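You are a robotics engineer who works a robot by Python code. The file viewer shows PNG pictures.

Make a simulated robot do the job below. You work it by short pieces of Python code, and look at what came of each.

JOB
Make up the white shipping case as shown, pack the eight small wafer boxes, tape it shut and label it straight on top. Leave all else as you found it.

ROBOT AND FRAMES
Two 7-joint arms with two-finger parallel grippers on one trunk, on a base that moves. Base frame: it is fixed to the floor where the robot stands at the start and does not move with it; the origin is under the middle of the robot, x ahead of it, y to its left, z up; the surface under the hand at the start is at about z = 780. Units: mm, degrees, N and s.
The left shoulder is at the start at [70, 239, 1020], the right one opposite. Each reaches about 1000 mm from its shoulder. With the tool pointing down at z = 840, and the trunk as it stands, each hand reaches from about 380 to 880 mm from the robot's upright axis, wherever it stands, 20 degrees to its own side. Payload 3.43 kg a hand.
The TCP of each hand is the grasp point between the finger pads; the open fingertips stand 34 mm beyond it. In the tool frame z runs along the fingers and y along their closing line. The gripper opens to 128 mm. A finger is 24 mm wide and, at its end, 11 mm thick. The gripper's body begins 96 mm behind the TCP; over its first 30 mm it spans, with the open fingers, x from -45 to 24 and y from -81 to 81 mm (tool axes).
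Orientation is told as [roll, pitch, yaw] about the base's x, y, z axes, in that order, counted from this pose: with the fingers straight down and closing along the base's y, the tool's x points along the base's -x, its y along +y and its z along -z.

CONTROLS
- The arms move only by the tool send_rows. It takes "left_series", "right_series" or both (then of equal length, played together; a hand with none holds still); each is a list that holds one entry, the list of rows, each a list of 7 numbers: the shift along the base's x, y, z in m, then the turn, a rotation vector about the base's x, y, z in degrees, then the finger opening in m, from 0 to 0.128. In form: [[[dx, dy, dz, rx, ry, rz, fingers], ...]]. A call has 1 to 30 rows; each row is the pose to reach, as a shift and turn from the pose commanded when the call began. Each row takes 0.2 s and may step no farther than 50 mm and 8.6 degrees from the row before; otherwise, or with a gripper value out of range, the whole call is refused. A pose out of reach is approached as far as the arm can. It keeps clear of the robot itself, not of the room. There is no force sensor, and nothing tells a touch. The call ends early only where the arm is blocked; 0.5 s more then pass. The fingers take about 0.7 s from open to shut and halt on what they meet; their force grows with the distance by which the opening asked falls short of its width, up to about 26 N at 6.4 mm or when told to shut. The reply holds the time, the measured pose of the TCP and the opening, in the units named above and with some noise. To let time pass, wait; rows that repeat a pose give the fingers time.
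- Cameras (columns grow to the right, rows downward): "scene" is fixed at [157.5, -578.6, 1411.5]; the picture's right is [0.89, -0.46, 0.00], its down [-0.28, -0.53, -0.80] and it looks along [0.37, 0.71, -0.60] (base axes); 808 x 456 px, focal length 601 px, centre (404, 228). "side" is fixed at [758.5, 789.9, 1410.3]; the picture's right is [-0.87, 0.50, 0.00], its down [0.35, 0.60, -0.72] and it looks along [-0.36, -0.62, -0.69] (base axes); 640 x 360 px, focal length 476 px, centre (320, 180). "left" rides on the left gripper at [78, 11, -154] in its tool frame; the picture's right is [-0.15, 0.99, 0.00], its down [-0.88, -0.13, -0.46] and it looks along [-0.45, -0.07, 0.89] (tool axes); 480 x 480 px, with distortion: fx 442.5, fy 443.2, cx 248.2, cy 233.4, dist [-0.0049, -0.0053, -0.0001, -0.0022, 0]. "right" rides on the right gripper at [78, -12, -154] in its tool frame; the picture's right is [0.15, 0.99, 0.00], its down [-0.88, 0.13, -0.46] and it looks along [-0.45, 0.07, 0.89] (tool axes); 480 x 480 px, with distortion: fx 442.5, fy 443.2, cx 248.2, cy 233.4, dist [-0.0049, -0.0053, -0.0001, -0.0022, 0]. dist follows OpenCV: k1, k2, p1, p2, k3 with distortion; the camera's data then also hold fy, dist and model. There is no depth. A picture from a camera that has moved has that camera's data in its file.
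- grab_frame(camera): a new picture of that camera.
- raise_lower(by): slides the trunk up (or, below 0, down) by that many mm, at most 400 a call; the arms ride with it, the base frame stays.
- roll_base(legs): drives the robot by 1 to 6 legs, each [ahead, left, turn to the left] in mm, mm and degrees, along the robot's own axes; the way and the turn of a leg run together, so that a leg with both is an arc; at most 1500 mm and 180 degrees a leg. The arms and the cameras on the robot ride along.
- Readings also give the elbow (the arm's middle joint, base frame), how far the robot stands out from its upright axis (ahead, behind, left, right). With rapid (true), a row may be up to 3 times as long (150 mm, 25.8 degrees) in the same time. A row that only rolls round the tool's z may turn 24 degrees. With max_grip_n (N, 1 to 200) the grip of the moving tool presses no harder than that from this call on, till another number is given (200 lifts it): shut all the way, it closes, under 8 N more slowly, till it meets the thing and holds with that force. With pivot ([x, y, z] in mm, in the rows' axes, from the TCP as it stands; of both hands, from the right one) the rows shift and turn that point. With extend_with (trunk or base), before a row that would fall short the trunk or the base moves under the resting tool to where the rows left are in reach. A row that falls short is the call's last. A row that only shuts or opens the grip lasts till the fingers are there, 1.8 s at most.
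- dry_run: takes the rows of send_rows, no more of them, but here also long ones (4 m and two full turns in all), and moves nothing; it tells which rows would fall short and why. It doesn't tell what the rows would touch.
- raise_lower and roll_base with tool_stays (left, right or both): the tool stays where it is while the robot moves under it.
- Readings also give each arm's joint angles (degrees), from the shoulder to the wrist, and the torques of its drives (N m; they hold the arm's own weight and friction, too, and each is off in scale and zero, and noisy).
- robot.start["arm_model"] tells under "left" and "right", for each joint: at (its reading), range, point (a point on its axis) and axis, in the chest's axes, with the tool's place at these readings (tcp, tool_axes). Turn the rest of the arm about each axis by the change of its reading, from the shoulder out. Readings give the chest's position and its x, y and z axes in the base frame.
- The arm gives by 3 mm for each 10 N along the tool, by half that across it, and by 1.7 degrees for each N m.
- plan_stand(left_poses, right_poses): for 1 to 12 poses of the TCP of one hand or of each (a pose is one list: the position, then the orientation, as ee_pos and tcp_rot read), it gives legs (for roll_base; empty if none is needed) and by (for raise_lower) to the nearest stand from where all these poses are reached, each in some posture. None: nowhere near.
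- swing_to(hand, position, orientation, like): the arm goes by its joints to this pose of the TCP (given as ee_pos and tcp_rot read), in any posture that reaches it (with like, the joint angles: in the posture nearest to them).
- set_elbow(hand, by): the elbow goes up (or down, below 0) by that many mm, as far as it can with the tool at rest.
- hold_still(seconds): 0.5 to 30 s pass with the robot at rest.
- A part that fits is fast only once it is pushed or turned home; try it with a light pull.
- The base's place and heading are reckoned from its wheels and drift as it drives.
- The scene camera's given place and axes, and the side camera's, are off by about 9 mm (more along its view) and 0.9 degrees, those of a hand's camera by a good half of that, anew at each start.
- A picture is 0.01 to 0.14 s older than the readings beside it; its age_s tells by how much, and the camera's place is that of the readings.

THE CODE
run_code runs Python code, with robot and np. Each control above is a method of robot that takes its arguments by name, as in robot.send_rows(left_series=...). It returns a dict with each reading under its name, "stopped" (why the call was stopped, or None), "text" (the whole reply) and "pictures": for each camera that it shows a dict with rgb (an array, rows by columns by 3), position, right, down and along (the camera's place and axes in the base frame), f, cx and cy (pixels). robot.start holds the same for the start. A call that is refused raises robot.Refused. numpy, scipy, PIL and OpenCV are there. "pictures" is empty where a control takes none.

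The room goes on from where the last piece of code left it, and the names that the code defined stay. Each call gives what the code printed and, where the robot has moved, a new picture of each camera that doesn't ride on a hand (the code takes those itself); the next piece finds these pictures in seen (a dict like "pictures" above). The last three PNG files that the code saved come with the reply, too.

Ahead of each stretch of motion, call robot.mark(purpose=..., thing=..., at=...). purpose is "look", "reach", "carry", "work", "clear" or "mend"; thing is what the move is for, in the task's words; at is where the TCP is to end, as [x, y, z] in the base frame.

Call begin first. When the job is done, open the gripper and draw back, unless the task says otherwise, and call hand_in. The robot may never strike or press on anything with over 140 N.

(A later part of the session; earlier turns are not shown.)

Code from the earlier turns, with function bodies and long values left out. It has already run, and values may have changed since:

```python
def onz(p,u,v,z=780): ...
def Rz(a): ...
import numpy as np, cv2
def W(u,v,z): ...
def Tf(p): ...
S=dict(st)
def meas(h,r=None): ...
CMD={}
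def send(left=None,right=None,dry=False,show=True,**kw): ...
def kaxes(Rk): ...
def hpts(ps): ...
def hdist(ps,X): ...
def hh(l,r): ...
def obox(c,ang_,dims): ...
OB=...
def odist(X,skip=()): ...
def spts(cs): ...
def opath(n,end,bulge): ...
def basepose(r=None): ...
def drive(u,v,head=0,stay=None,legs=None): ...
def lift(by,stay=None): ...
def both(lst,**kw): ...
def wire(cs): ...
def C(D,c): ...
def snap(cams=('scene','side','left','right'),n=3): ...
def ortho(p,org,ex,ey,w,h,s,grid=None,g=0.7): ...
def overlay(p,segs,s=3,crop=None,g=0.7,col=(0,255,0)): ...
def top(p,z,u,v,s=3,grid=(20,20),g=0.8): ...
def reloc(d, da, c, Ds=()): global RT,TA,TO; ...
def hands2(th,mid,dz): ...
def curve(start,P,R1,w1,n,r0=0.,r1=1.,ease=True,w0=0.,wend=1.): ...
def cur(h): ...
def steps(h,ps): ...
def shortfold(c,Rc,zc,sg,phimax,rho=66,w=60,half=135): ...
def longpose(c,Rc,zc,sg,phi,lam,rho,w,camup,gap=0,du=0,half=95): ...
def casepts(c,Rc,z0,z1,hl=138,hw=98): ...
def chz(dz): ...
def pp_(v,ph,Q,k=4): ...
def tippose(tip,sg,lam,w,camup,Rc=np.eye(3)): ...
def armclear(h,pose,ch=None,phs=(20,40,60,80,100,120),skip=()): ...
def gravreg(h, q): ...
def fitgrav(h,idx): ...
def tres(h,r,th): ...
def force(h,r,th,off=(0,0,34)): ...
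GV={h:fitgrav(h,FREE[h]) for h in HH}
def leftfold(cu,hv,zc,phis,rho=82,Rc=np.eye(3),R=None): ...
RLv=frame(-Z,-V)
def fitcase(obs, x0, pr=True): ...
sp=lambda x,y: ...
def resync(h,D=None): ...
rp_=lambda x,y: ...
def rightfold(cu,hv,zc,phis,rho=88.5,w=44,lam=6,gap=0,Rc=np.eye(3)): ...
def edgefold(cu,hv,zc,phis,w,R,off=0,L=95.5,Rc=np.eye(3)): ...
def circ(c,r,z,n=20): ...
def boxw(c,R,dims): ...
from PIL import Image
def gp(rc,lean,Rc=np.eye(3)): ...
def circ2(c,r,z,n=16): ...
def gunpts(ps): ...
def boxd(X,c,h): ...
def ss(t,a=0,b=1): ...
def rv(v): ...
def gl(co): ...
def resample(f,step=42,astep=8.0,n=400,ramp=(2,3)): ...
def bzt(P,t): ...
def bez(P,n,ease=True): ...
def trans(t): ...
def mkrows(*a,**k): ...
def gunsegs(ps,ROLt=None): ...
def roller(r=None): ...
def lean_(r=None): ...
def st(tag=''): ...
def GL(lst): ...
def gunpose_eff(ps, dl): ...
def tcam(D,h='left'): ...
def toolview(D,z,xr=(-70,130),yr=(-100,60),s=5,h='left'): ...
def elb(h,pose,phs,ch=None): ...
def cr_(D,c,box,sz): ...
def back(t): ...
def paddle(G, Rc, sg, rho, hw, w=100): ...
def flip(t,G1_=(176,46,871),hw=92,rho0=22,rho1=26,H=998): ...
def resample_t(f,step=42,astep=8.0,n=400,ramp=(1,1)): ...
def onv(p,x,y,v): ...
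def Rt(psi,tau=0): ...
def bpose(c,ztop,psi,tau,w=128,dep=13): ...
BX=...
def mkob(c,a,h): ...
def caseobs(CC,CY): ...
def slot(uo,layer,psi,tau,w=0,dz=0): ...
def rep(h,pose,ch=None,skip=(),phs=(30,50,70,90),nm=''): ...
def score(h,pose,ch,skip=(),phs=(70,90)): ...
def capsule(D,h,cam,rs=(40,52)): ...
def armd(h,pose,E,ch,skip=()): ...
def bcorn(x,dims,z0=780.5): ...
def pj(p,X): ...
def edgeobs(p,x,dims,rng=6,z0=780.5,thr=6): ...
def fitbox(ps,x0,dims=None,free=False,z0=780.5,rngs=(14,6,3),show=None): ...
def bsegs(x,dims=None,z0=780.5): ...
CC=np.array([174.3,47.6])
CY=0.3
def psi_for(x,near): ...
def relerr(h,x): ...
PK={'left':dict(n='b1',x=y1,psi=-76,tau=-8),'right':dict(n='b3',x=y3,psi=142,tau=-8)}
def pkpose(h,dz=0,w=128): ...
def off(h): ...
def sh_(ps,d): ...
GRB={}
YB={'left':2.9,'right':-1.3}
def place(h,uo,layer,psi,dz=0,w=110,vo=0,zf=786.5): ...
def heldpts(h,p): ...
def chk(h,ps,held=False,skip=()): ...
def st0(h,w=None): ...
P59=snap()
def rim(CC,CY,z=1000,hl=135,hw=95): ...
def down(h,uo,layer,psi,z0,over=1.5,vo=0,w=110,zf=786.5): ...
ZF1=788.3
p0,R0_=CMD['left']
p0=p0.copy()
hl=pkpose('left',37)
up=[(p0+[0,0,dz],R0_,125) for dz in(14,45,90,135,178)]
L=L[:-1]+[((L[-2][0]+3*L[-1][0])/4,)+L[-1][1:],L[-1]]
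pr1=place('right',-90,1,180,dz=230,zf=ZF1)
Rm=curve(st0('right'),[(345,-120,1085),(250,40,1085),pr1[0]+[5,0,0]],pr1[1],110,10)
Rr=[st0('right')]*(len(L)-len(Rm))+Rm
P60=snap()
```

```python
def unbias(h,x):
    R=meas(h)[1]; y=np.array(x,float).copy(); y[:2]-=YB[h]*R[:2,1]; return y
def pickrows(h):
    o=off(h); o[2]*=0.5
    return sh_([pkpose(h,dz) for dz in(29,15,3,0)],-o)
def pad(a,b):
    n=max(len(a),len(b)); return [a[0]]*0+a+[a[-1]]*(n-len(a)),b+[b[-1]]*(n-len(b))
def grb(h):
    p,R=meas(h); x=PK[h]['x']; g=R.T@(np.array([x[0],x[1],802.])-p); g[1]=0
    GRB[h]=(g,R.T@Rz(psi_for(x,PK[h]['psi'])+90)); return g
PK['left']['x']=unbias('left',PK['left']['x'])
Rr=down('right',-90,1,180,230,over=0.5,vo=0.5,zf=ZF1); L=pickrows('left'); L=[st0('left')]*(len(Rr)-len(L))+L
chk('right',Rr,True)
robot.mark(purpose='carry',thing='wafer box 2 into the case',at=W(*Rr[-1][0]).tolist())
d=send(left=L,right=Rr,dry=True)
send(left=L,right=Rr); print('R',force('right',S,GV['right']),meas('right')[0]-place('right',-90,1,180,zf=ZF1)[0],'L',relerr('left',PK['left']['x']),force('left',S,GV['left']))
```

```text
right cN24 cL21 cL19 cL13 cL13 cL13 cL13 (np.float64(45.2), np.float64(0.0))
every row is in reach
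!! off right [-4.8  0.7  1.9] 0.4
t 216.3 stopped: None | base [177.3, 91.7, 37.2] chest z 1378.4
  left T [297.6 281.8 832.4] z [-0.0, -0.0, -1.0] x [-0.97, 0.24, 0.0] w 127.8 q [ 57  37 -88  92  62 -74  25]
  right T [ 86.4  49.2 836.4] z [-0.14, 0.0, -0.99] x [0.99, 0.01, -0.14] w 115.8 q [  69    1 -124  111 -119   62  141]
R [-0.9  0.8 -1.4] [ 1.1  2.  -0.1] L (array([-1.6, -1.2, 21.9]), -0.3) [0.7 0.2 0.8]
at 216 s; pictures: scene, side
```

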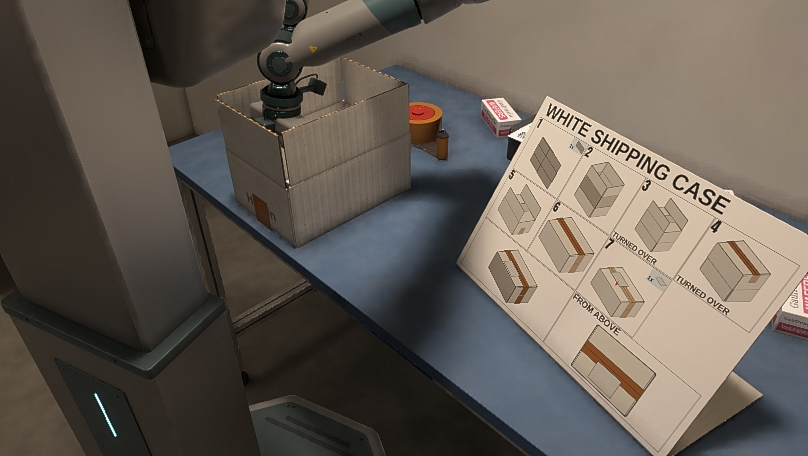

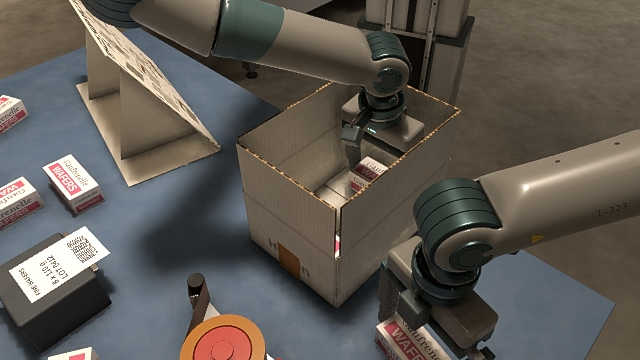

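```python
p0,R0_=CMD['right']; p0=p0.copy()
robot.mark(purpose='clear',thing='wafer box 2',at=W(*(p0+[0,0,180])).tolist())
send(left=[st0('left',111.5)],right=[(p0+[0,0,0],R0_,125)],show=False); print(S['left_gripper_width'],grb('left'))
OB.pop('b2')
PK['right']=dict(n='b4',x=np.array([458.,-373,89.3]),psi=179,tau=0)
hr=pkpose('right',70)
up=[(p0+[0,0,dz],R0_,125) for dz in(14,45,90,135,178)]
Rr=up+curve(up[-1],[p0+[0,0,290],(430,40,1130),(490,-370,1180),hr[0]+[5,0,0]],hr[1],128,19,r0=0.15,r1=0.8,ease=False)
Rr=Rr[:-1]+[((Rr[-2][0]+3*Rr[-1][0])/4,)+Rr[-1][1:],Rr[-1]]
pl1=place('left',30,1,0,dz=232,w=111.5,zf=ZF1)
Lm=curve(st0('left'),[(300,285,1080),(260,230,1110),pl1[0]+[2,0,0]],pl1[1],111.5,13,r0=0.2)
L=[st0('left')]*(len(Rr)-len(Lm)-3)+Lm+[Lm[-1]]*3
chk('left',L,True); chk('right',Rr); print([round(hh(a,b)) for a,b in zip(L,Rr)])
d=send(left=L,right=Rr,dry=True)
for p in Rr[-9::2]: rep('right',p,phs=(70,90,110))
```

```text
116.4 [-1.6  0.  30.1]
left cL47 cL47 cL47 cL47 cL47 cL47 cL47 cL47 cL47 cL47 cL47 cL46 cL54 cL47 cL42 cL26 cL29 cL35 cL32 cL28 cL31 cR42 cR42 cR42 cR42 (np.float64(44.3), np.float64(1.7))
right cL11 cL11 cL11 cL11 cL20 cR25 cR40 cR53 cR65 cR73 cR81 cR83 cR87 cR94 car94 car74 car69 car81 car93 gus94 gus93 car82 car73 b455 b445 (np.float64(45.0), np.float64(0.8))
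[127, 130, 141, 149, 152, 152, 148, 142, 148, 152, 157, 172, 190, 213, 237, 249, 257, 265, 275, 285, 295, 305, 320, 329, 332]
every row is in reach
 r [ 427. -211. 1100.] hand ('card', 68) ['70: m8 q4=117 car142', '90: m26 q4=117 car243', '110: m24 q4=117 wal243'] q6,q7 [(106, 79), (-106, -100)]
 r [ 454. -280. 1068.] hand ('card', 93) ['70: m10 q4=114 car122', '90: m28 q4=114 wal221', '110: m21 q4=114 wal221'] q6,q7 [(104, 67), (-104, -112)]
 r [ 467. -338. 1015.] hand ('gus', 93) ['70: m14 q4=109 car96', '90: m32 q4=109 car185', '110: m23 q4=109 car189'] q6,q7 [(100, 56), (-100, -123)]
 r [ 466. -369.  941.] hand ('card', 73) ['70: m20 q4=104 car70', '90: m36 q4=104 car126', '110: m32 q4=104 car133'] q6,q7 [(94, 49), (-94, -130)]
 r [ 463. -373.  902.] hand ('b4', 45) ['70: m24 q4=101 car47', '90: m39 q4=101 car93', '110: m38 q4=101 car105'] q6,q7 [(90, 47), (-90, -132)]
at 217 s; pictures: scene, side
```

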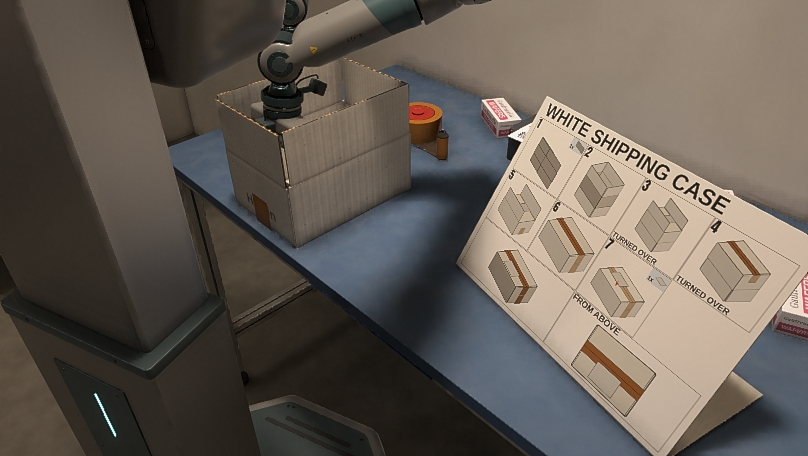

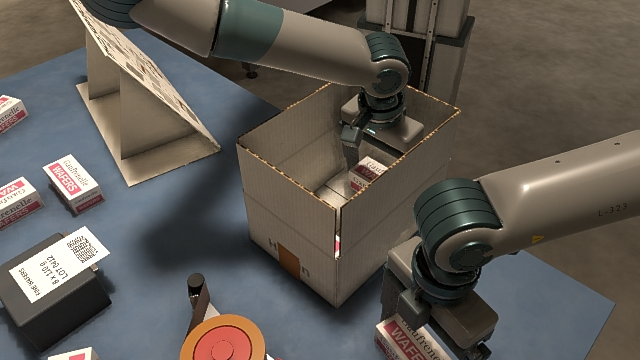

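```python
robot.mark(purpose='reach',thing='wafer box 4 (right hand); box 3 to the case (left hand)',at=W(*hr[0]).tolist())
send(left=L,right=Rr)
P61=snap()
PK['right']['x'],_=fitbox([C(P61,'right')],PK['right']['x']); print(relerr('right',PK['right']['x']),off('left'),off('right'))
xa,_=fitbox([C(P61,'left')],(CC[0]+88,CC[1],90),z0=ZF1)
Image.fromarray(np.hstack([np.array(overlay(C(P61,'left'),rim(CC,CY,999)+rim(CC,CY,788)+bsegs((CC[0]+88,CC[1],90.3),z0=ZF1),2)),np.array(overlay(C(P61,'right'),bsegs(PK['right']['x']),2))])).save('a.png')
print(Tf(np.array(S['left_elbow'])),Tf(np.array(S['right_elbow'])))
```

```text
!! off right [-2.9  3.1  1.8] 0.6
t 223.2 stopped: None | base [177.3, 91.7, 37.2] chest z 1379.6
  left T [ 203.1   47.7 1073.7] z [0.01, -0.0, -1.0] x [-1.0, -0.01, -0.01] w 116.4 q [ 74  20 -86 130  77 -98  89]
  right T [ 460.1 -369.9  903.3] z [-0.0, 0.01, -1.0] x [1.0, -0.0, -0.0] w 127.8 q [  80   66 -116  103 -104   57   62]
  fit [ 461.5 -373.    87.8]  n 55 med 0.15 inl 1.00
(array([ 1.6,  3.7, 92.8]), -1.9) [-1.6 -0.1  1.8] [-2.9  3.1  1.8]
  fit [264.3  53.2  90.7]  n 19 med 0.11 inl 0.84
[ 154.5  381.4 1270. ] [ 297.7 -604.1 1331.5]
at 223 s; pictures: scene, side, a.png
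```

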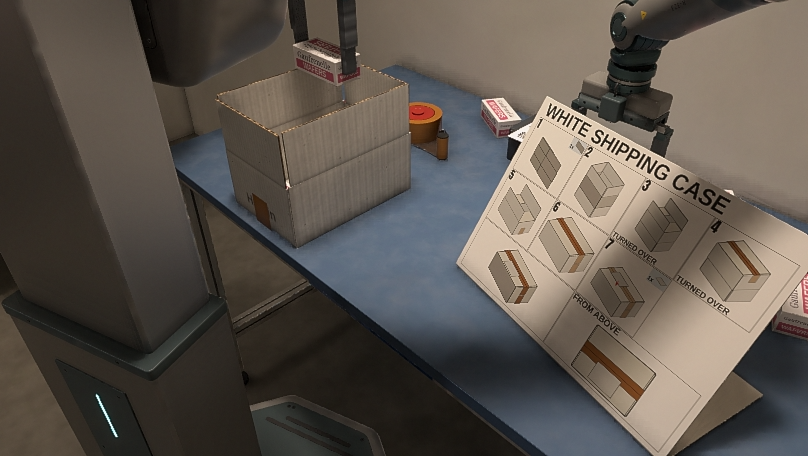

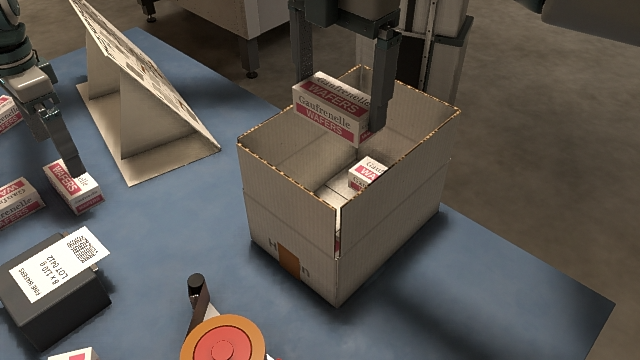

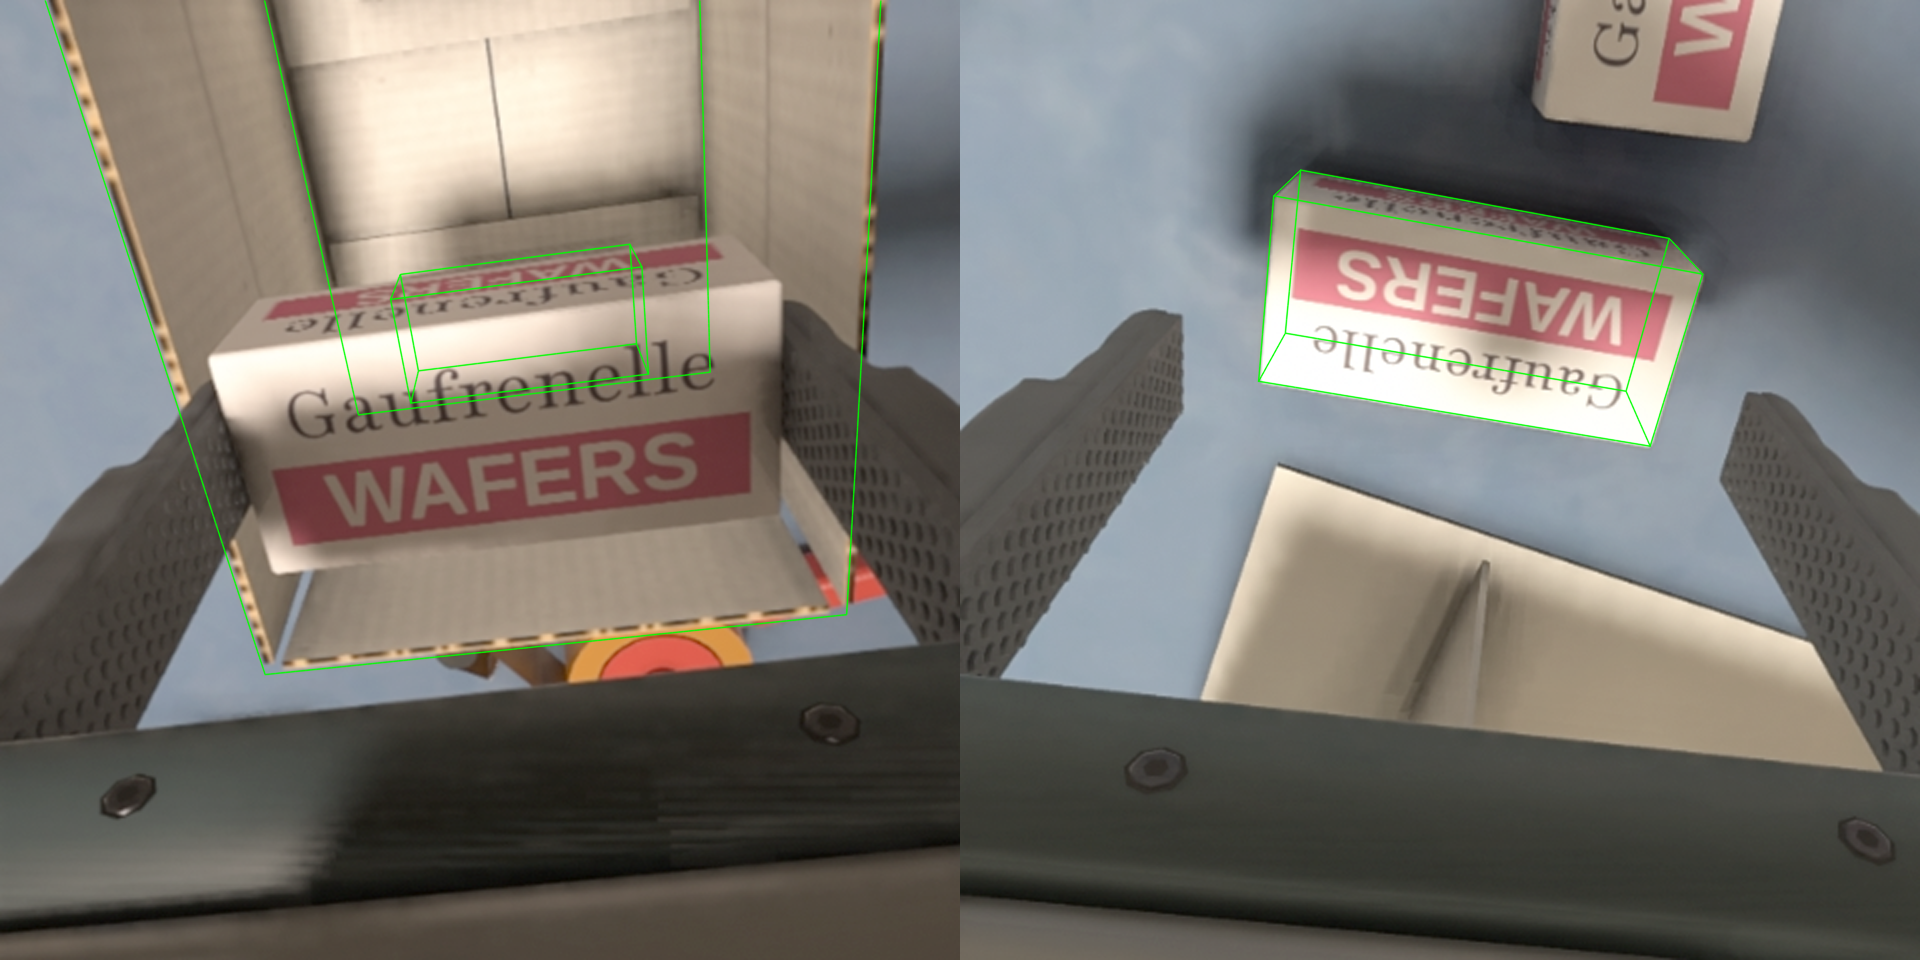

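```python
PK['right']['x']=unbias('right',PK['right']['x'])
L=down('left',29,1,0,232,over=1.0,vo=0.5,w=111.5,zf=ZF1)
o=off('right'); Rr=sh_([pkpose('right',dz) for dz in(60,46,37,35)],-o); Rr=[st0('right')]*(len(L)-len(Rr))+Rr
chk('left',L,True)
robot.mark(purpose='carry',thing='wafer box 3 into the case',at=W(*L[-1][0]).tolist())
send(left=L,right=Rr); print('L',force('left',S,GV['left']),meas('left')[0]-place('left',29,1,0,zf=ZF1)[0],'R',relerr('right',PK['right']['x']),Tf(np.array(S['right_elbow'])))
P62=snap(['left','right'],n=1)
x_,_=fitbox([C(P62,'right')],PK['right']['x'],rngs=(8,4)); print(unbias('right',x_),PK['right']['x'])
Image.fromarray(np.hstack([cr_(P62,h,(0,0,480,480),(800,800)) for h in('left','right')])).save('a.png')
```

```text
left cL29 cL25 cL19 cL16 cL13 cL13 cL13 (np.float64(45.6), np.float64(0.0))
!! off left [-3.8  0.9  2.5] 0.6
!! off right [-5.2  1.9  2.2] 0.6
t 225.1 stopped: None | base [177.3, 91.7, 37.2] chest z 1380.6
  left T [199.5  49.2 839.9] z [0.01, -0.0, -1.0] x [-1.0, -0.01, -0.01] w 116.4 q [  56   20 -102  112   51  -82   78]
  right T [ 459.1 -375.5  866.9] z [-0.0, 0.01, -1.0] x [1.0, -0.03, -0.0] w 127.8 q [  77   64 -118   99 -104   52   63]
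L [ 0.8 -1.5 -3.8] [-2.2  1.5 -0. ] R (array([ 2.5, -0.8, 56.4]), -0.3) [ 301.8 -593.6 1317. ]
  fit [ 461.3 -374.4   87.7]  n 59 med 0.75 inl 0.78
[ 461.2 -375.7   87.7] [ 461.4 -374.3   87.8]
at 225 s; pictures: scene, side, a.png
```

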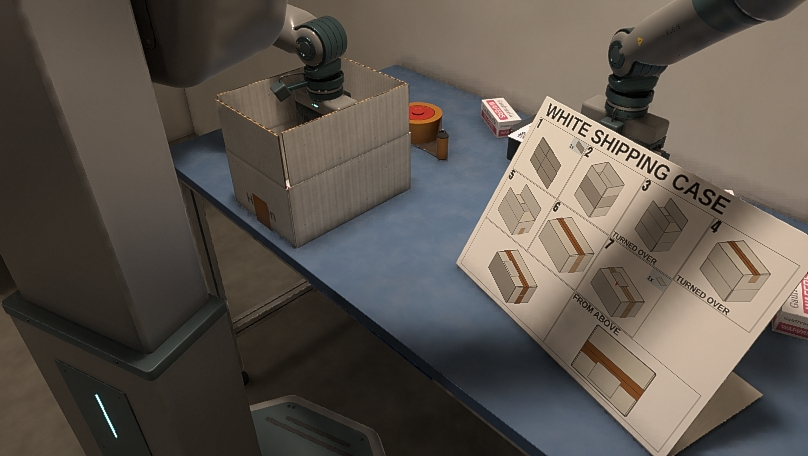

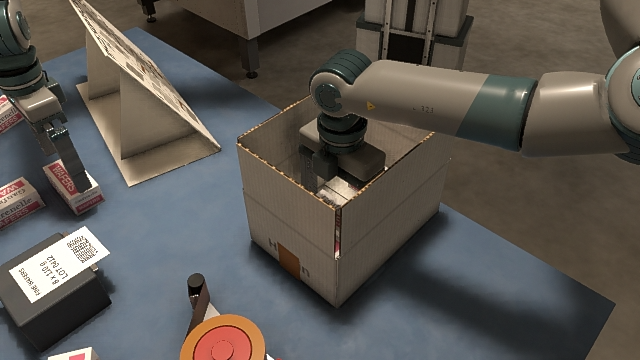

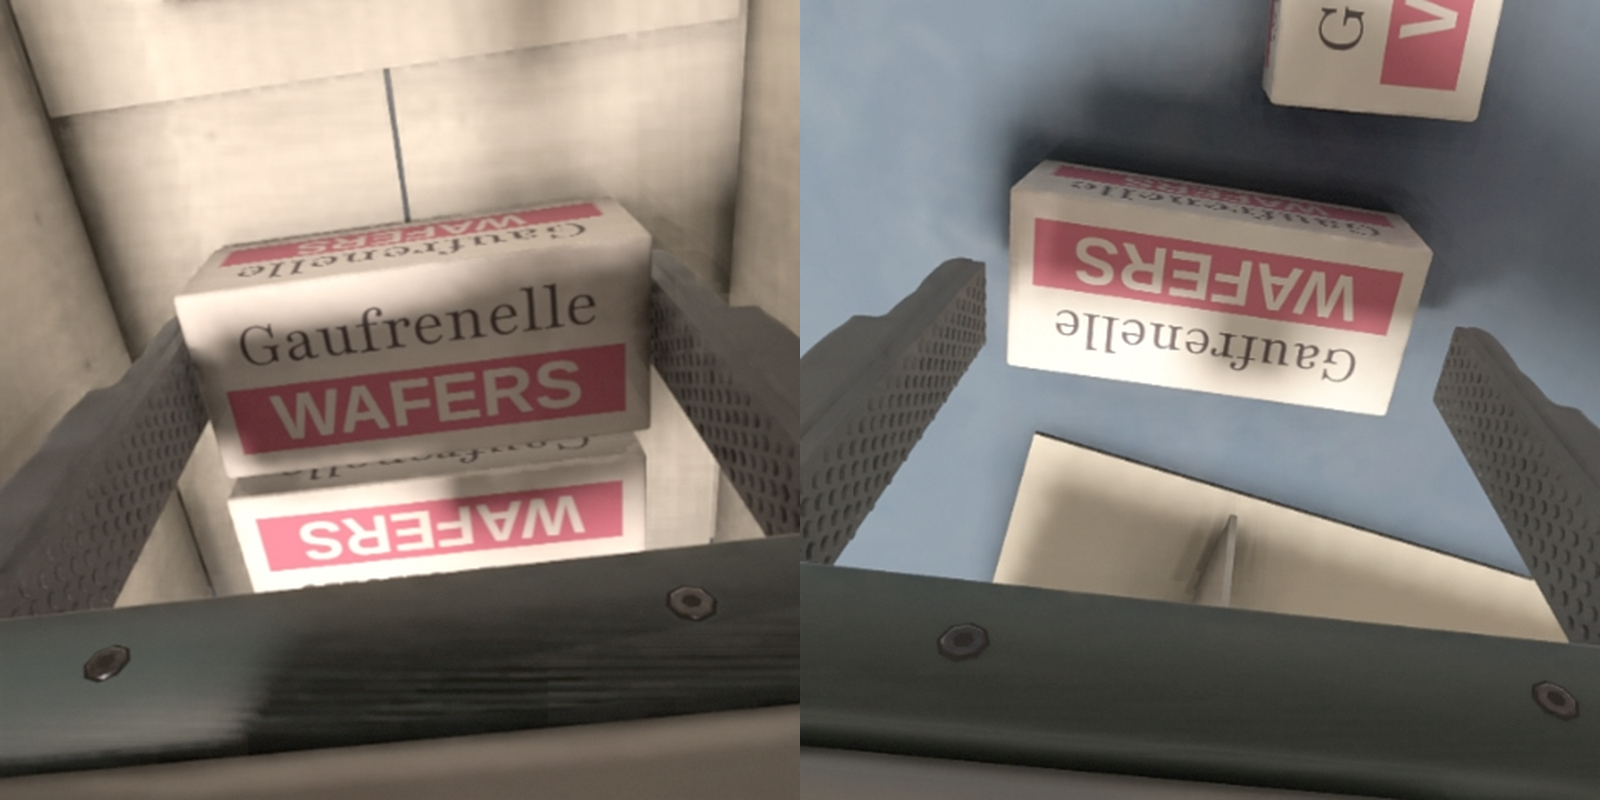

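```python
PK['right']['x']=np.array([461.3,-375.2,87.7])
p0,R0_=CMD['left']; p0=p0.copy()
robot.mark(purpose='clear',thing='wafer box 3',at=W(*(p0+[0,0,180])).tolist())
send(left=[(p0+[0,0,-0.5],R0_,125)],show=False)
L=[(p0+[0,0,dz],R0_,125) for dz in(14,45,90,135,175)]
Rr=pickrows('right'); Rr=[st0('right')]+Rr
robot.mark(purpose='reach',thing='wafer box 4',at=W(*Rr[-1][0]).tolist())
send(left=L,right=Rr); print('R',relerr('right',PK['right']['x']),force('right',S,GV['right']))
P63=snap(['left','right'],n=2)
send(right=[st0('right',111.5)],show=False); print(S['right_gripper_width'],grb('right'))
Image.fromarray(np.array(top(C(P63,'left'),ZF1+43,(100,330),(-60,150),4,grid=(10,10)))).save('a.png')
```

```text
!! off left [-4.2  0.5  1.1] 0.3
!! off left [-3.   3.1  1.2] 0.2
!! off right [-5.4  1.5  0.8] 0.6
t 227.4 stopped: None | base [177.3, 91.7, 37.2] chest z 1381.4
  left T [ 200.3   51.4 1013.6] z [0.0, 0.0, -1.0] x [-1.0, -0.01, -0.0] w 125.4 q [ 69  21 -91 127  69 -95  86]
  right T [ 460.8 -375.6  831.3] z [-0.0, 0.01, -1.0] x [1.0, -0.03, -0.0] w 127.8 q [  73   61 -118   95 -105   48   63]
R (array([ 0.5, -0.3, 20.8]), -0.5) [0.6 0.8 2.4]
!! off right [-5.8  2.   0.9] 0.6
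116.2 [ 0.9  0.  29.4]
at 229 s; pictures: scene, side, a.png
```

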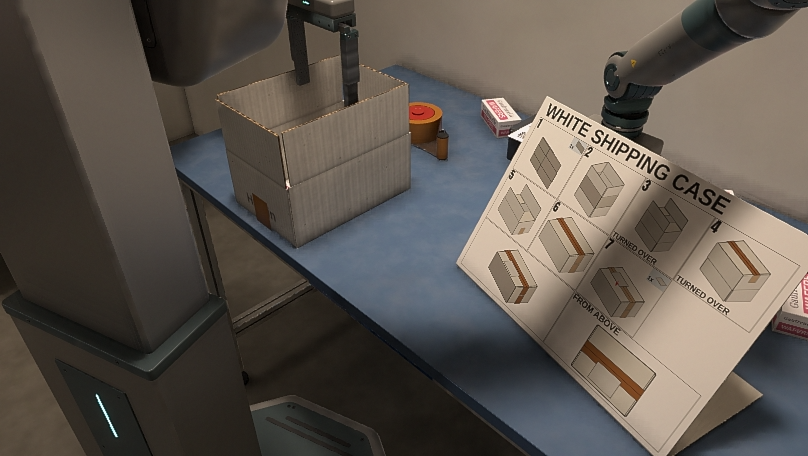

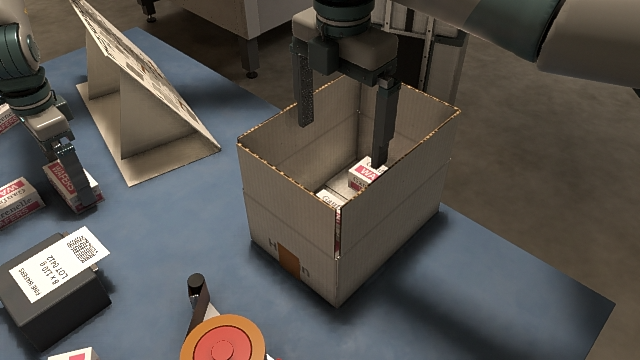

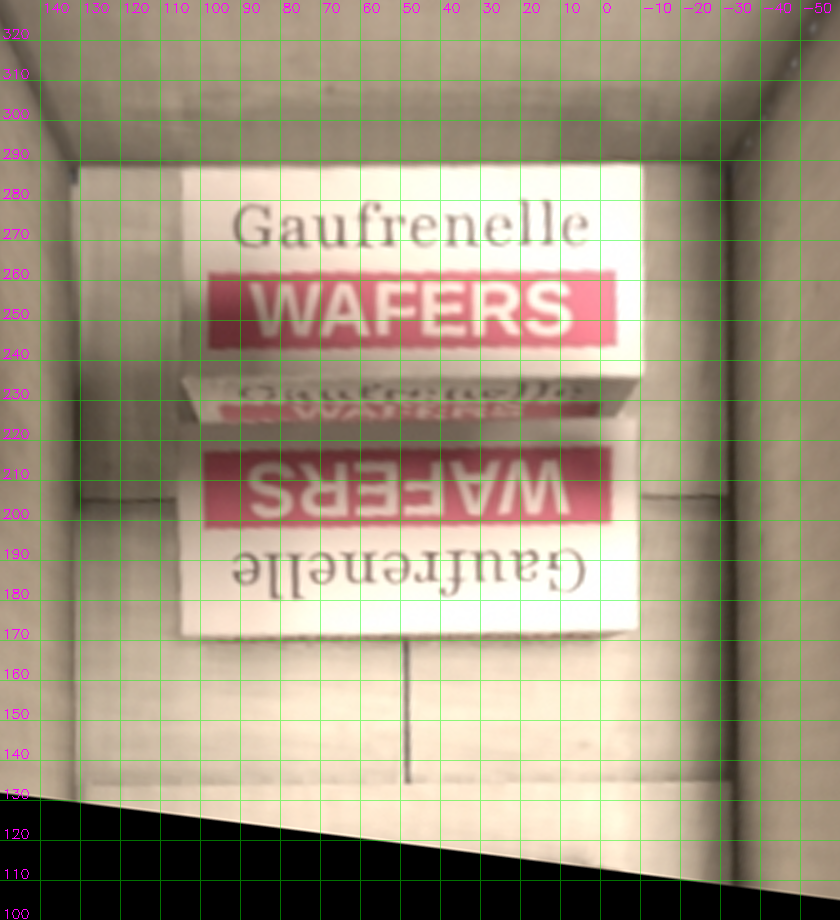

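```python
for sg in(1,-1):
    ps=shortfold(np.array([0.,0]),np.eye(3),0,sg,122)
    print(sg,len(ps))
    for p in ps[::2]+ps[-1:]: print('  ',p[0],'z',p[1][:,2],'x',p[1][:,0],p[2])
for p in rightfold(0,-97,0,[0,30,60,84]): print('rf',p[0],'z',p[1][:,2],'x',p[1][:,0],p[2])
for p in edgefold(0,97,0,[0,30,60,88],44,RLv,-4.5): print('ef',p[0],'z',p[1][:,2],'x',p[1][:,0],p[2])
for i in range(17,31):
    D=globals().get('P%d'%i); r=D['S']; print(i,round(r['t']),*[ (np.round(meas(h,r)[0]),np.round(meas(h,r)[1][:,2],2),np.round(meas(h,r)[1][:,0],2),r[h+'_gripper_width']) for h in('left','right')])
```

```text
1 12
   [150.   0. 100.] z [ 0.  0. -1.] x [1. 0. 0.] 60
   [124.5   0.   96.1] z [ 0.  0. -1.] x [1. 0. 0.] 60
   [102.5   0.   82.8] z [ 0.  0. -1.] x [1. 0. 0.] 60
   [87.2  0.  62. ] z [ 0.  0. -1.] x [1. 0. 0.] 60
   [81.  0. 37.] z [ 0.  0. -1.] x [1. 0. 0.] 60
   [77.   0.  19.3] z [ 0.  0. -1.] x [1. 0. 0.] 60
   [75.   0.   7.5] z [ 0.  0. -1.] x [1. 0. 0.] 60
-1 12
   [-150.    0.  100.] z [ 0.  0. -1.] x [-1.  0.  0.] 60
   [-124.5    0.    96.1] z [ 0.  0. -1.] x [-1.  0.  0.] 60
   [-102.5    0.    82.8] z [ 0.  0. -1.] x [-1.  0.  0.] 60
   [-87.2   0.   62. ] z [ 0.  0. -1.] x [-1.  0.  0.] 60
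   [-81.   0.  37.] z [ 0.  0. -1.] x [-1.  0.  0.] 60
   [-77.    0.   19.3] z [ 0.  0. -1.] x [-1.  0.  0.] 60
   [-75.    0.    7.5] z [ 0.  0. -1.] x [-1.  0.  0.] 60
rf [   0.  -132.6  104. ] z [ 0.   1.  -0.1] x [0.  0.1 1. ] 44
rf [  0.  -87.9  93.6] z [ 0.   1.  -0.1] x [0.  0.1 1. ] 44
rf [  0.  -54.4  62.3] z [ 0.   1.  -0.1] x [0.  0.1 1. ] 44
rf [  0.  -41.9  27.7] z [ 0.   1.  -0.1] x [0.  0.1 1. ] 44
ef [  0.   95.5 129.5] z [-0. -0. -1.] x [ 0. -1.  0.] 44
ef [  0.   47.3 118.2] z [-0. -0. -1.] x [ 0. -1.  0.] 44
ef [ 0.  11.3 84.3] z [-0. -0. -1.] x [ 0. -1.  0.] 44
ef [ 0.  -2.8 40.3] z [-0. -0. -1.] x [ 0. -1.  0.] 44
17 76 (array([ 189.,  223., 1090.]), array([ 0. , -0.6, -0.8]), array([-0. ,  0.8, -0.6]), 4.8) (array([ 201.,  -32., 1027.]), array([-0. ,  1. , -0.1]), array([-0. ,  0.1,  1. ]), 69.9)
18 78 (array([ 190.,  221., 1152.]), array([ 0. , -0.7, -0.8]), array([-0. ,  0.8, -0.7]), 4.9) (array([ 202.,  -31., 1027.]), array([-0. ,  1. , -0.1]), array([-0. ,  0.1,  1. ]), 69.9)
19 83 (array([ 192.,  229., 1096.]), array([ 0., -0., -1.]), array([-1. ,  0.1, -0. ]), 46.1) (array([201., -97., 983.]), array([-0. ,  1. , -0.1]), array([-0. ,  0.1,  1. ]), 69.9)
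20 87 (array([ 200.,  133., 1009.]), array([ 0., -0., -1.]), array([-1.,  0., -0.]), 3.1) (array([201., -97., 983.]), array([-0. ,  1. , -0.1]), array([-0. ,  0.1,  1. ]), 69.6)
21 91 (array([ 203.,   93., 1106.]), array([ 0. ,  0.1, -1. ]), array([-1., -0., -0.]), 0.0) (array([ 205., -118.,  982.]), array([ 0. ,  1. , -0.1]), array([0. , 0.1, 1. ]), 69.5)
22 95 (array([ 199.,   62., 1148.]), array([ 0.,  0., -1.]), array([ 0., -1., -0.]), 123.8) (array([ 205., -118.,  978.]), array([ 0. ,  1. , -0.1]), array([-0. ,  0.1,  1. ]), 69.4)
23 98 (array([ 201.,  116., 1108.]), array([ 0.,  0., -1.]), array([-0., -1., -0.]), 123.8) (array([205., -98., 994.]), array([ 0. ,  1. , -0.1]), array([0. , 0.1, 1. ]), 69.4)
24 100 (array([ 201.,  155., 1106.]), array([ 0.,  0., -1.]), array([-0., -1., -0.]), 123.8) (array([ 204., -106.,  995.]), array([ 0. ,  1. , -0.1]), array([0. , 0.1, 1. ]), 69.4)
25 103 (array([ 201.,   63., 1023.]), array([ 0.,  0., -1.]), array([ 0., -1., -0.]), 123.7) (array([ 200.,  -96., 1120.]), array([ 0. ,  1. , -0.1]), array([0. , 0.1, 1. ]), 43.7)
26 107 (array([ 201.,   64., 1022.]), array([ 0.,  0., -1.]), array([ 0., -1., -0.]), 123.7) (array([ 199.,    3., 1023.]), array([ 0. ,  1. , -0.1]), array([0. , 0.1, 1. ]), 43.7)
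27 110 (array([ 202.,  134., 1134.]), array([ 0.,  0., -1.]), array([ 0., -1., -0.]), 123.8) (array([ 200.,    3., 1023.]), array([ 0. ,  1. , -0.1]), array([0. , 0.1, 1. ]), 43.7)
28 111 (array([ 202.,   86., 1114.]), array([-0.,  0., -1.]), array([ 0., -1., -0.]), 123.7) (array([ 201.,    2., 1022.]), array([ 0. ,  1. , -0.1]), array([0. , 0.1, 1. ]), 43.7)
29 114 (array([ 201.,   39., 1041.]), array([ 0.,  0., -1.]), array([-0., -1., -0.]), 123.6) (array([ 201.,    3., 1021.]), array([ 0. ,  1. , -0.1]), array([0. , 0.1, 1. ]), 43.7)
30 117 (array([ 198.,   40., 1058.]), array([ 0.,  0., -1.]), array([ 0., -1., -0.]), 123.9) (array([ 200.,   23., 1016.]), array([ 0. ,  1. , -0.1]), array([0. , 0.1, 1. ]), 43.7)
at 229 s; pictures: none, as the robot has not moved
```

```python
OB.pop('b4')
park=(np.array([130,300,1075.]),Rt(-90,0),124)
L=curve(st0('left'),[(202,55,1110),(170,220,1090),park[0]],park[1],124,15,r0=0.15)
pr1=place('right',-33.3,1,180,dz=228,w=111.5,zf=ZF1)
Rr=curve(st0('right'),[(475,-375,1100),(470,-100,1110),(300,45,1085),pr1[0]+[5,0,0]],pr1[1],111.5,20,r0=0.2)
L,Rr=pad(L,Rr)
chk('left',L); chk('right',Rr,True); print([round(hh(a,b)) for a,b in zip(L,Rr)])
d=send(left=L,right=Rr,dry=True)
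```

```text
left cL20 cL16 cL18 cL31 cL42 cL48 cL52 cL53 cL53 cL57 cL74 cL96 cL117 cL135 cL148 cL148 cL148 cL148 cL148 cL148 (np.float64(26.0), np.float64(8.8))
right b524 b524 b536 b563 car76 gus76 gus80 car72 car72 car90 cR71 cR50 cR37 cR35 cR32 cR31 cR35 cR39 cR40 cL40 (np.float64(47.3), np.float64(0.2))
[340, 340, 342, 345, 349, 351, 351, 349, 343, 323, 293, 258, 225, 194, 169, 150, 135, 128, 125, 124]
every row is in reach
at 229 s; pictures: scene, side
```

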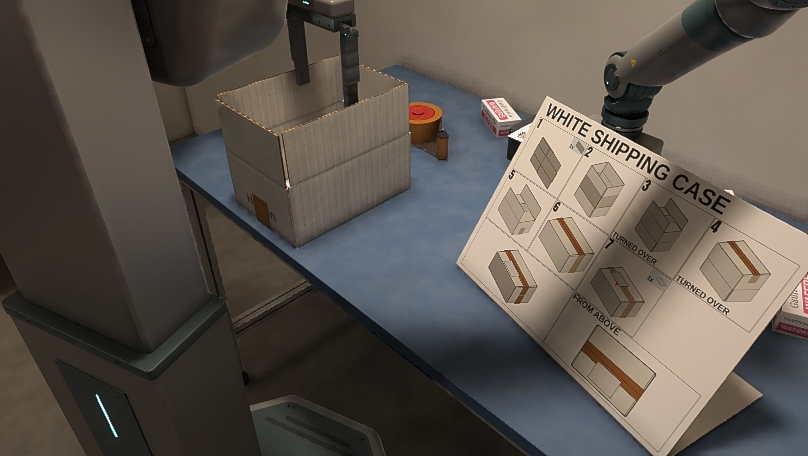

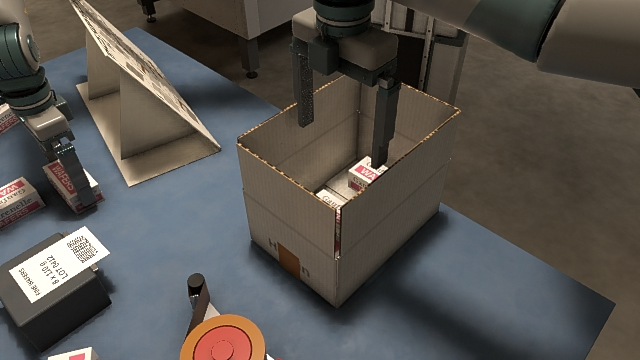

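```python
L=curve(st0('left'),[(202,55,1110),(170,220,1090),park[0]],park[1],124,18,r0=0.12); L,Rr=pad(L,Rr); print(steps('left',L))
robot.mark(purpose='carry',thing='wafer box 4 into the case',at=W(*place('right',-33.3,1,180,zf=ZF1)[0]).tolist())
o=np.array([-5,0.3,0.])
Rr=Rr[:-2]+[Rr[-1]]+sh_([place('right',-33.3,1,180,dz=z,w=111.5,vo=0.3,zf=ZF1) for z in(205,165,122,84,60,52)],-o)
L,Rr=pad(L,Rr); print(steps('right',Rr))
send(left=L,right=Rr)
print(meas('right')[0]-place('right',-33.3,1,180,dz=52,zf=ZF1)[0],force('right',S,GV['right']))
P64=snap(['right','left'],n=2)
Image.fromarray(np.hstack([cr_(P64,'right',(0,0,480,480),(800,800)),np.array(top(C(P64,'right'),ZF1+43,(40,240),(-50,150),4,grid=(10,10)))])).save('a.png')
```

```text
(np.float64(21.6), np.float64(7.1))
(np.float64(47.3), np.float64(0.2))
!! off left [-4.6 -0.6  1.8] 0.5
t 235.1 stopped: None | base [177.3, 91.7, 37.2] chest z 1377.6
  left T [ 125.4  299.4 1076.8] z [-0.01, -0.0, -1.0] x [-0.0, 1.0, -0.0] w 125.4 q [ 79  62 -90 138  80 -88 -34]
  right T [141.4  47.6 891.3] z [-0.01, -0.0, -1.0] x [1.0, 0.01, -0.01] w 116.8 q [  75    4 -119  117 -119   72  142]
[1.3 0.2 0.1] [0.4 0.1 3.5]
at 235 s; pictures: scene, side, a.png
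```

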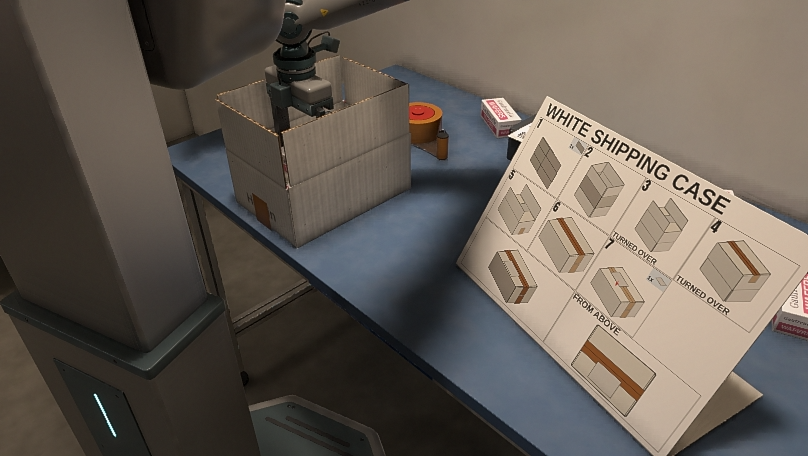

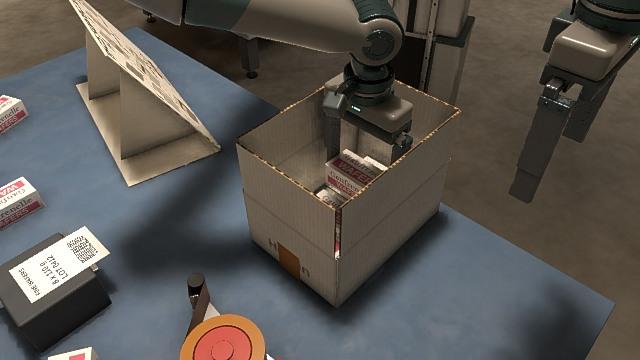

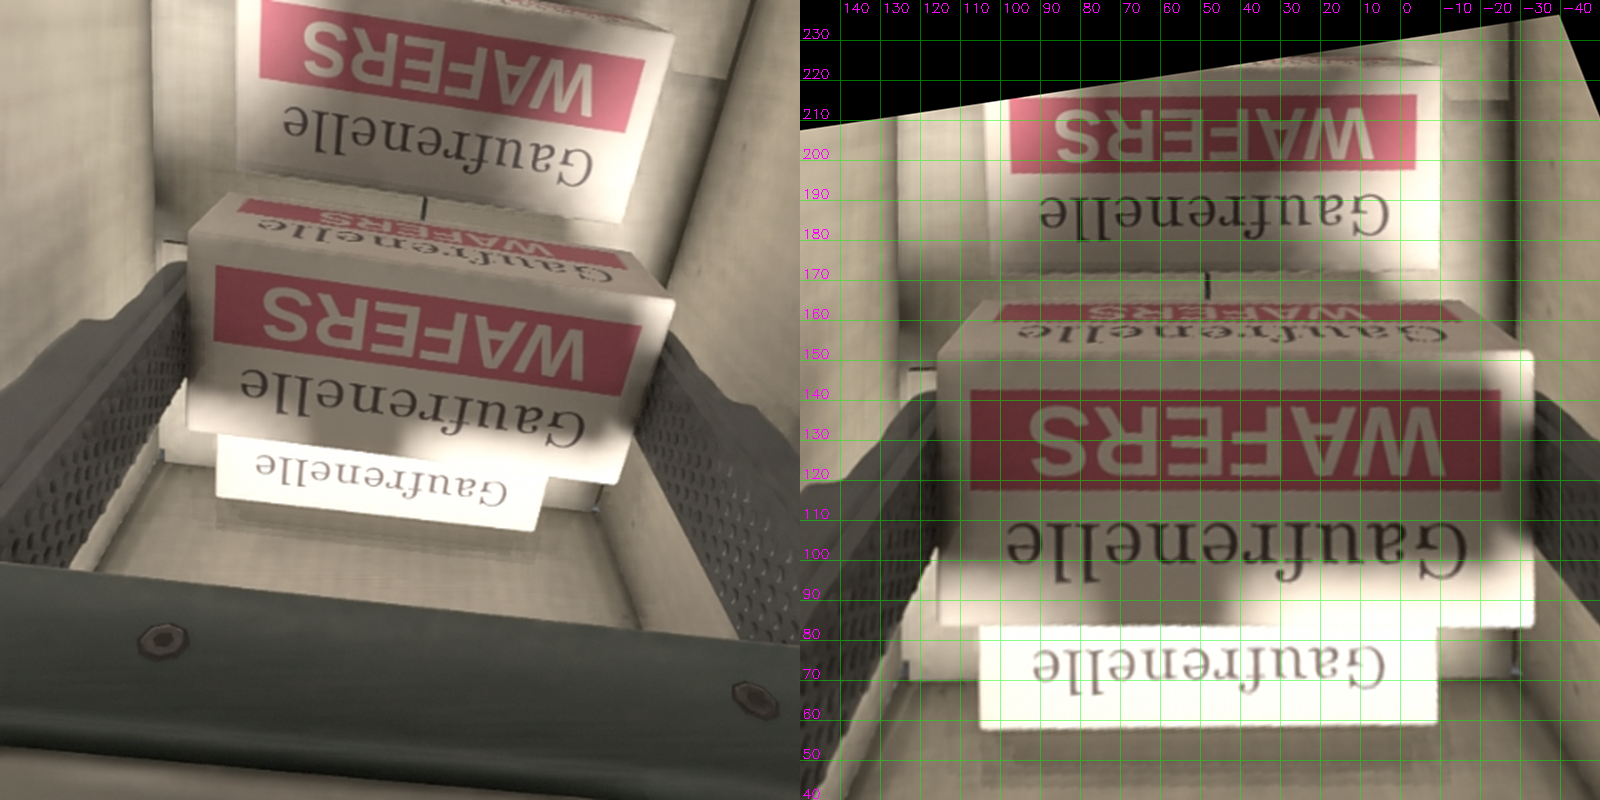

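```python
o=off('right'); o[2]=1.2
Rr=sh_([place('right',-33.3,1,180,dz=z,w=111.5,vo=0.3,zf=ZF1) for z in(42,22,6,-0.7)],-o)
send(right=Rr,show=False); print(meas('right')[0]-place('right',-33.3,1,180,zf=ZF1)[0],force('right',S,GV['right']))
p0,R0_=CMD['right']; p0=p0.copy()
robot.mark(purpose='clear',thing='wafer box 4',at=W(*(p0+[0,0,180])).tolist())
send(right=[(p0+[0,0,-0.5],R0_,125)],show=False)
sc=C(P64 if 'scene' in P64 else P61,'scene')
print('back edge',onz(sc,397,65,780.5),onz(sc,470,98,780.5),onz(sc,790,229,780.5))
x8,_=fitbox([C(P61,'scene')],BX['b8'],rngs=(6,4,3))
Image.fromarray(np.array(top(C(P59,'left'),823.5,(520,700),(-200,100),4,grid=(20,20)))).save('a.png')
Image.fromarray(np.array(overlay(C(P61,'scene'),bsegs(x8),8,(440,60,560,170)))).save('b.png')
```

```text
!! off right [-5.4  1.   1.2] 0.2
[-1.7  1.2 -0.7] [-0.   0.4  2.6]
!! off right [-5.5  1.5  1.2] 0.3
back edge [728.8 435.2 780.5] [710.  145.6 780.5] [ 701.4 -615.6  780.5]
  fit [643.7  -0.9  58.7]  n 20 med 0.18 inl 1.00
at 237 s; pictures: scene, side, a.png, b.png
```

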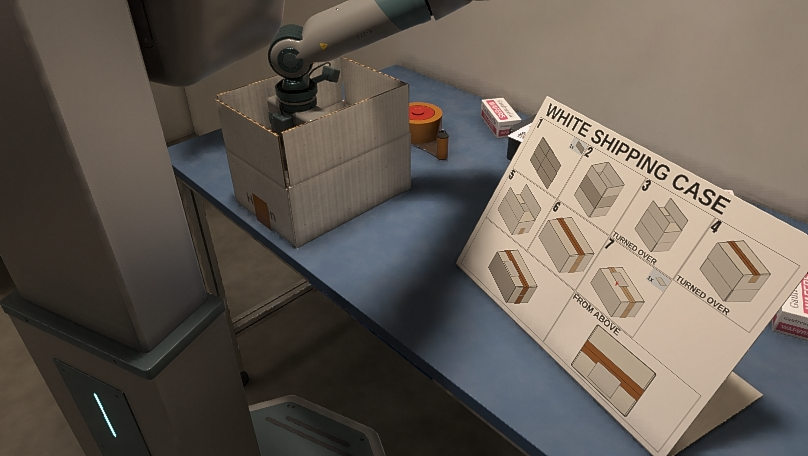

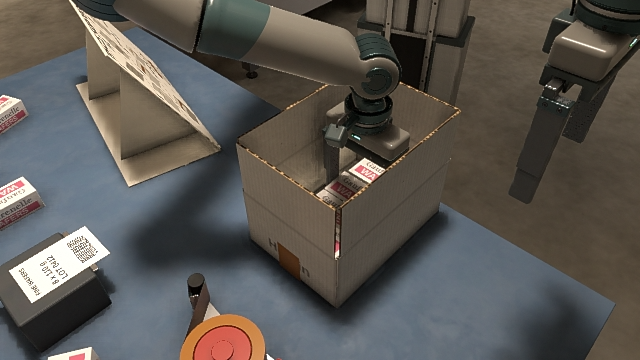

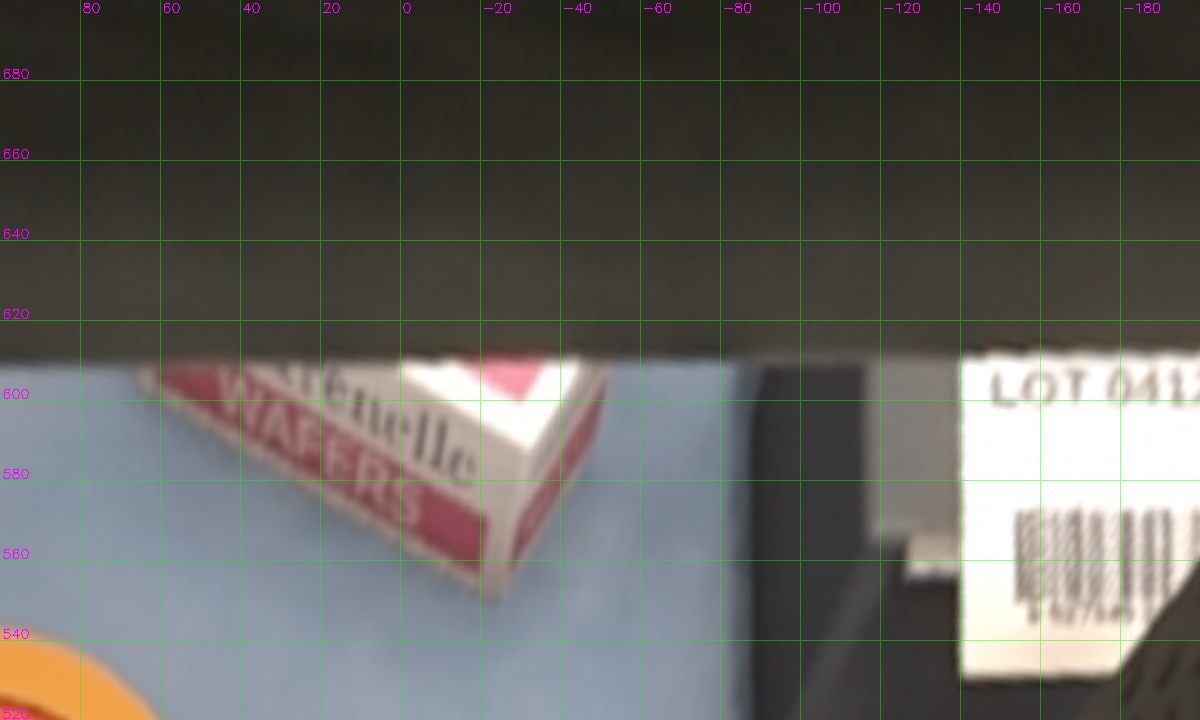

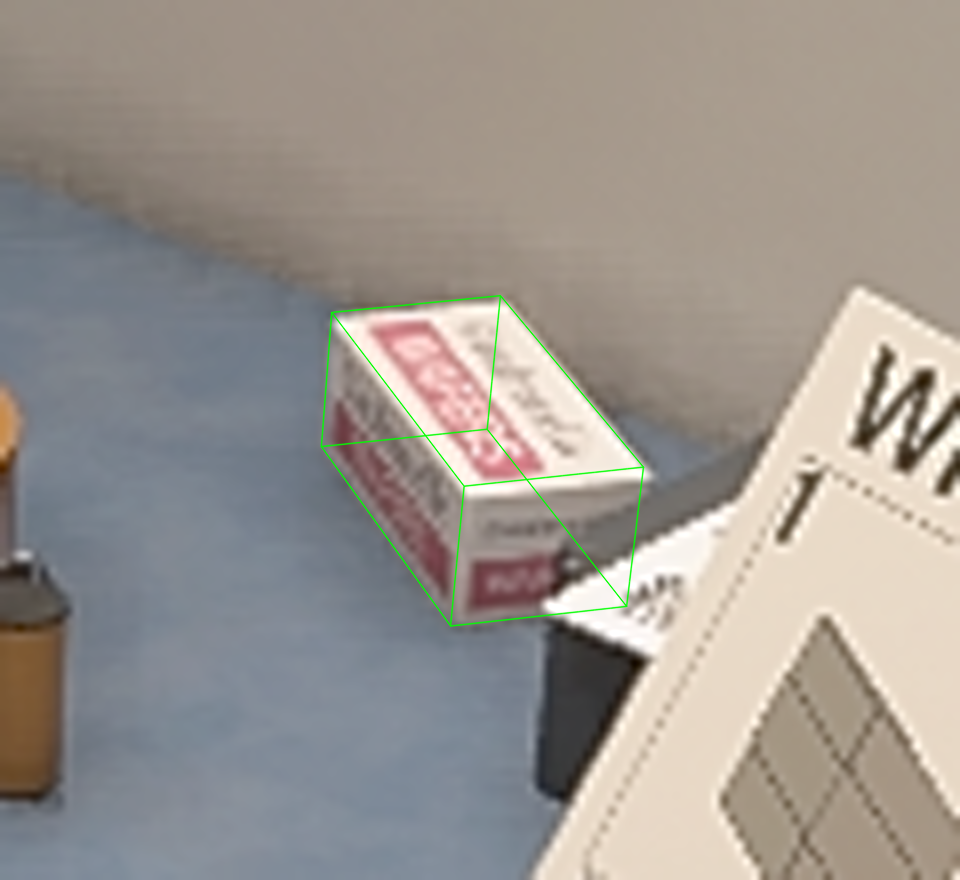

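```python
OB['wall']=mkob((762,-200,1200),0,(50,1500,1200)); OB['disp']=mkob((592,-168,817),0,(56,61,37)); OB['b8']=mkob((641,3,802),58.7,(58,26,21.5))
PK['right']=dict(n='b8',x=np.array([641.,3,58.7]),psi=149,tau=25)
hr=pkpose('right',62)
for dz in(62,0): rep('right',pkpose('right',dz),skip=('b8',),phs=(60,80,100,120))
up=[(p0+[0,0,dz],R0_,125) for dz in(14,45,90,135,178)]
Rr=up+curve(up[-1],[p0+[0,0,280],(480,20,1130),(620,15,1020),hr[0]+[4,-1,-1]],hr[1],128,15,r0=0.12,r1=0.75,ease=False)
Rr=Rr[:-1]+[((Rr[-2][0]+3*Rr[-1][0])/4,)+Rr[-1][1:],Rr[-1]]
chk('right',Rr); d=send(right=Rr+[pkpose('right',30),pkpose('right',0)],dry=True)
```

```text
r [633.   8. 892.] hand ('wall', 18) ['60: m29 q4=46 car93', '80: m31 q4=46 wal112', '100: m30 q4=46 wal112', '120: m22 q4=46 wal112'] q6,q7 [(79, 94), (-79, -85)]
 r [633.   8. 830.] hand ('wall', 18) ['60: m23 q4=31 cR101', '80: m24 q4=31 wal112', '100: m24 q4=31 wal112', '120: m22 q4=31 wal112'] q6,q7 [(69, 91), (-69, -88)]
right cL12 cL12 cL12 cL12 cL21 cR26 cR40 cR50 cR55 cF55 cR59 cR78 cF105 cR135 wal137 wal102 wal70 wal43 wal24 wal17 wal14 (np.float64(45.0), np.float64(5.3))
every row is in reach
at 237 s; pictures: scene, side
```

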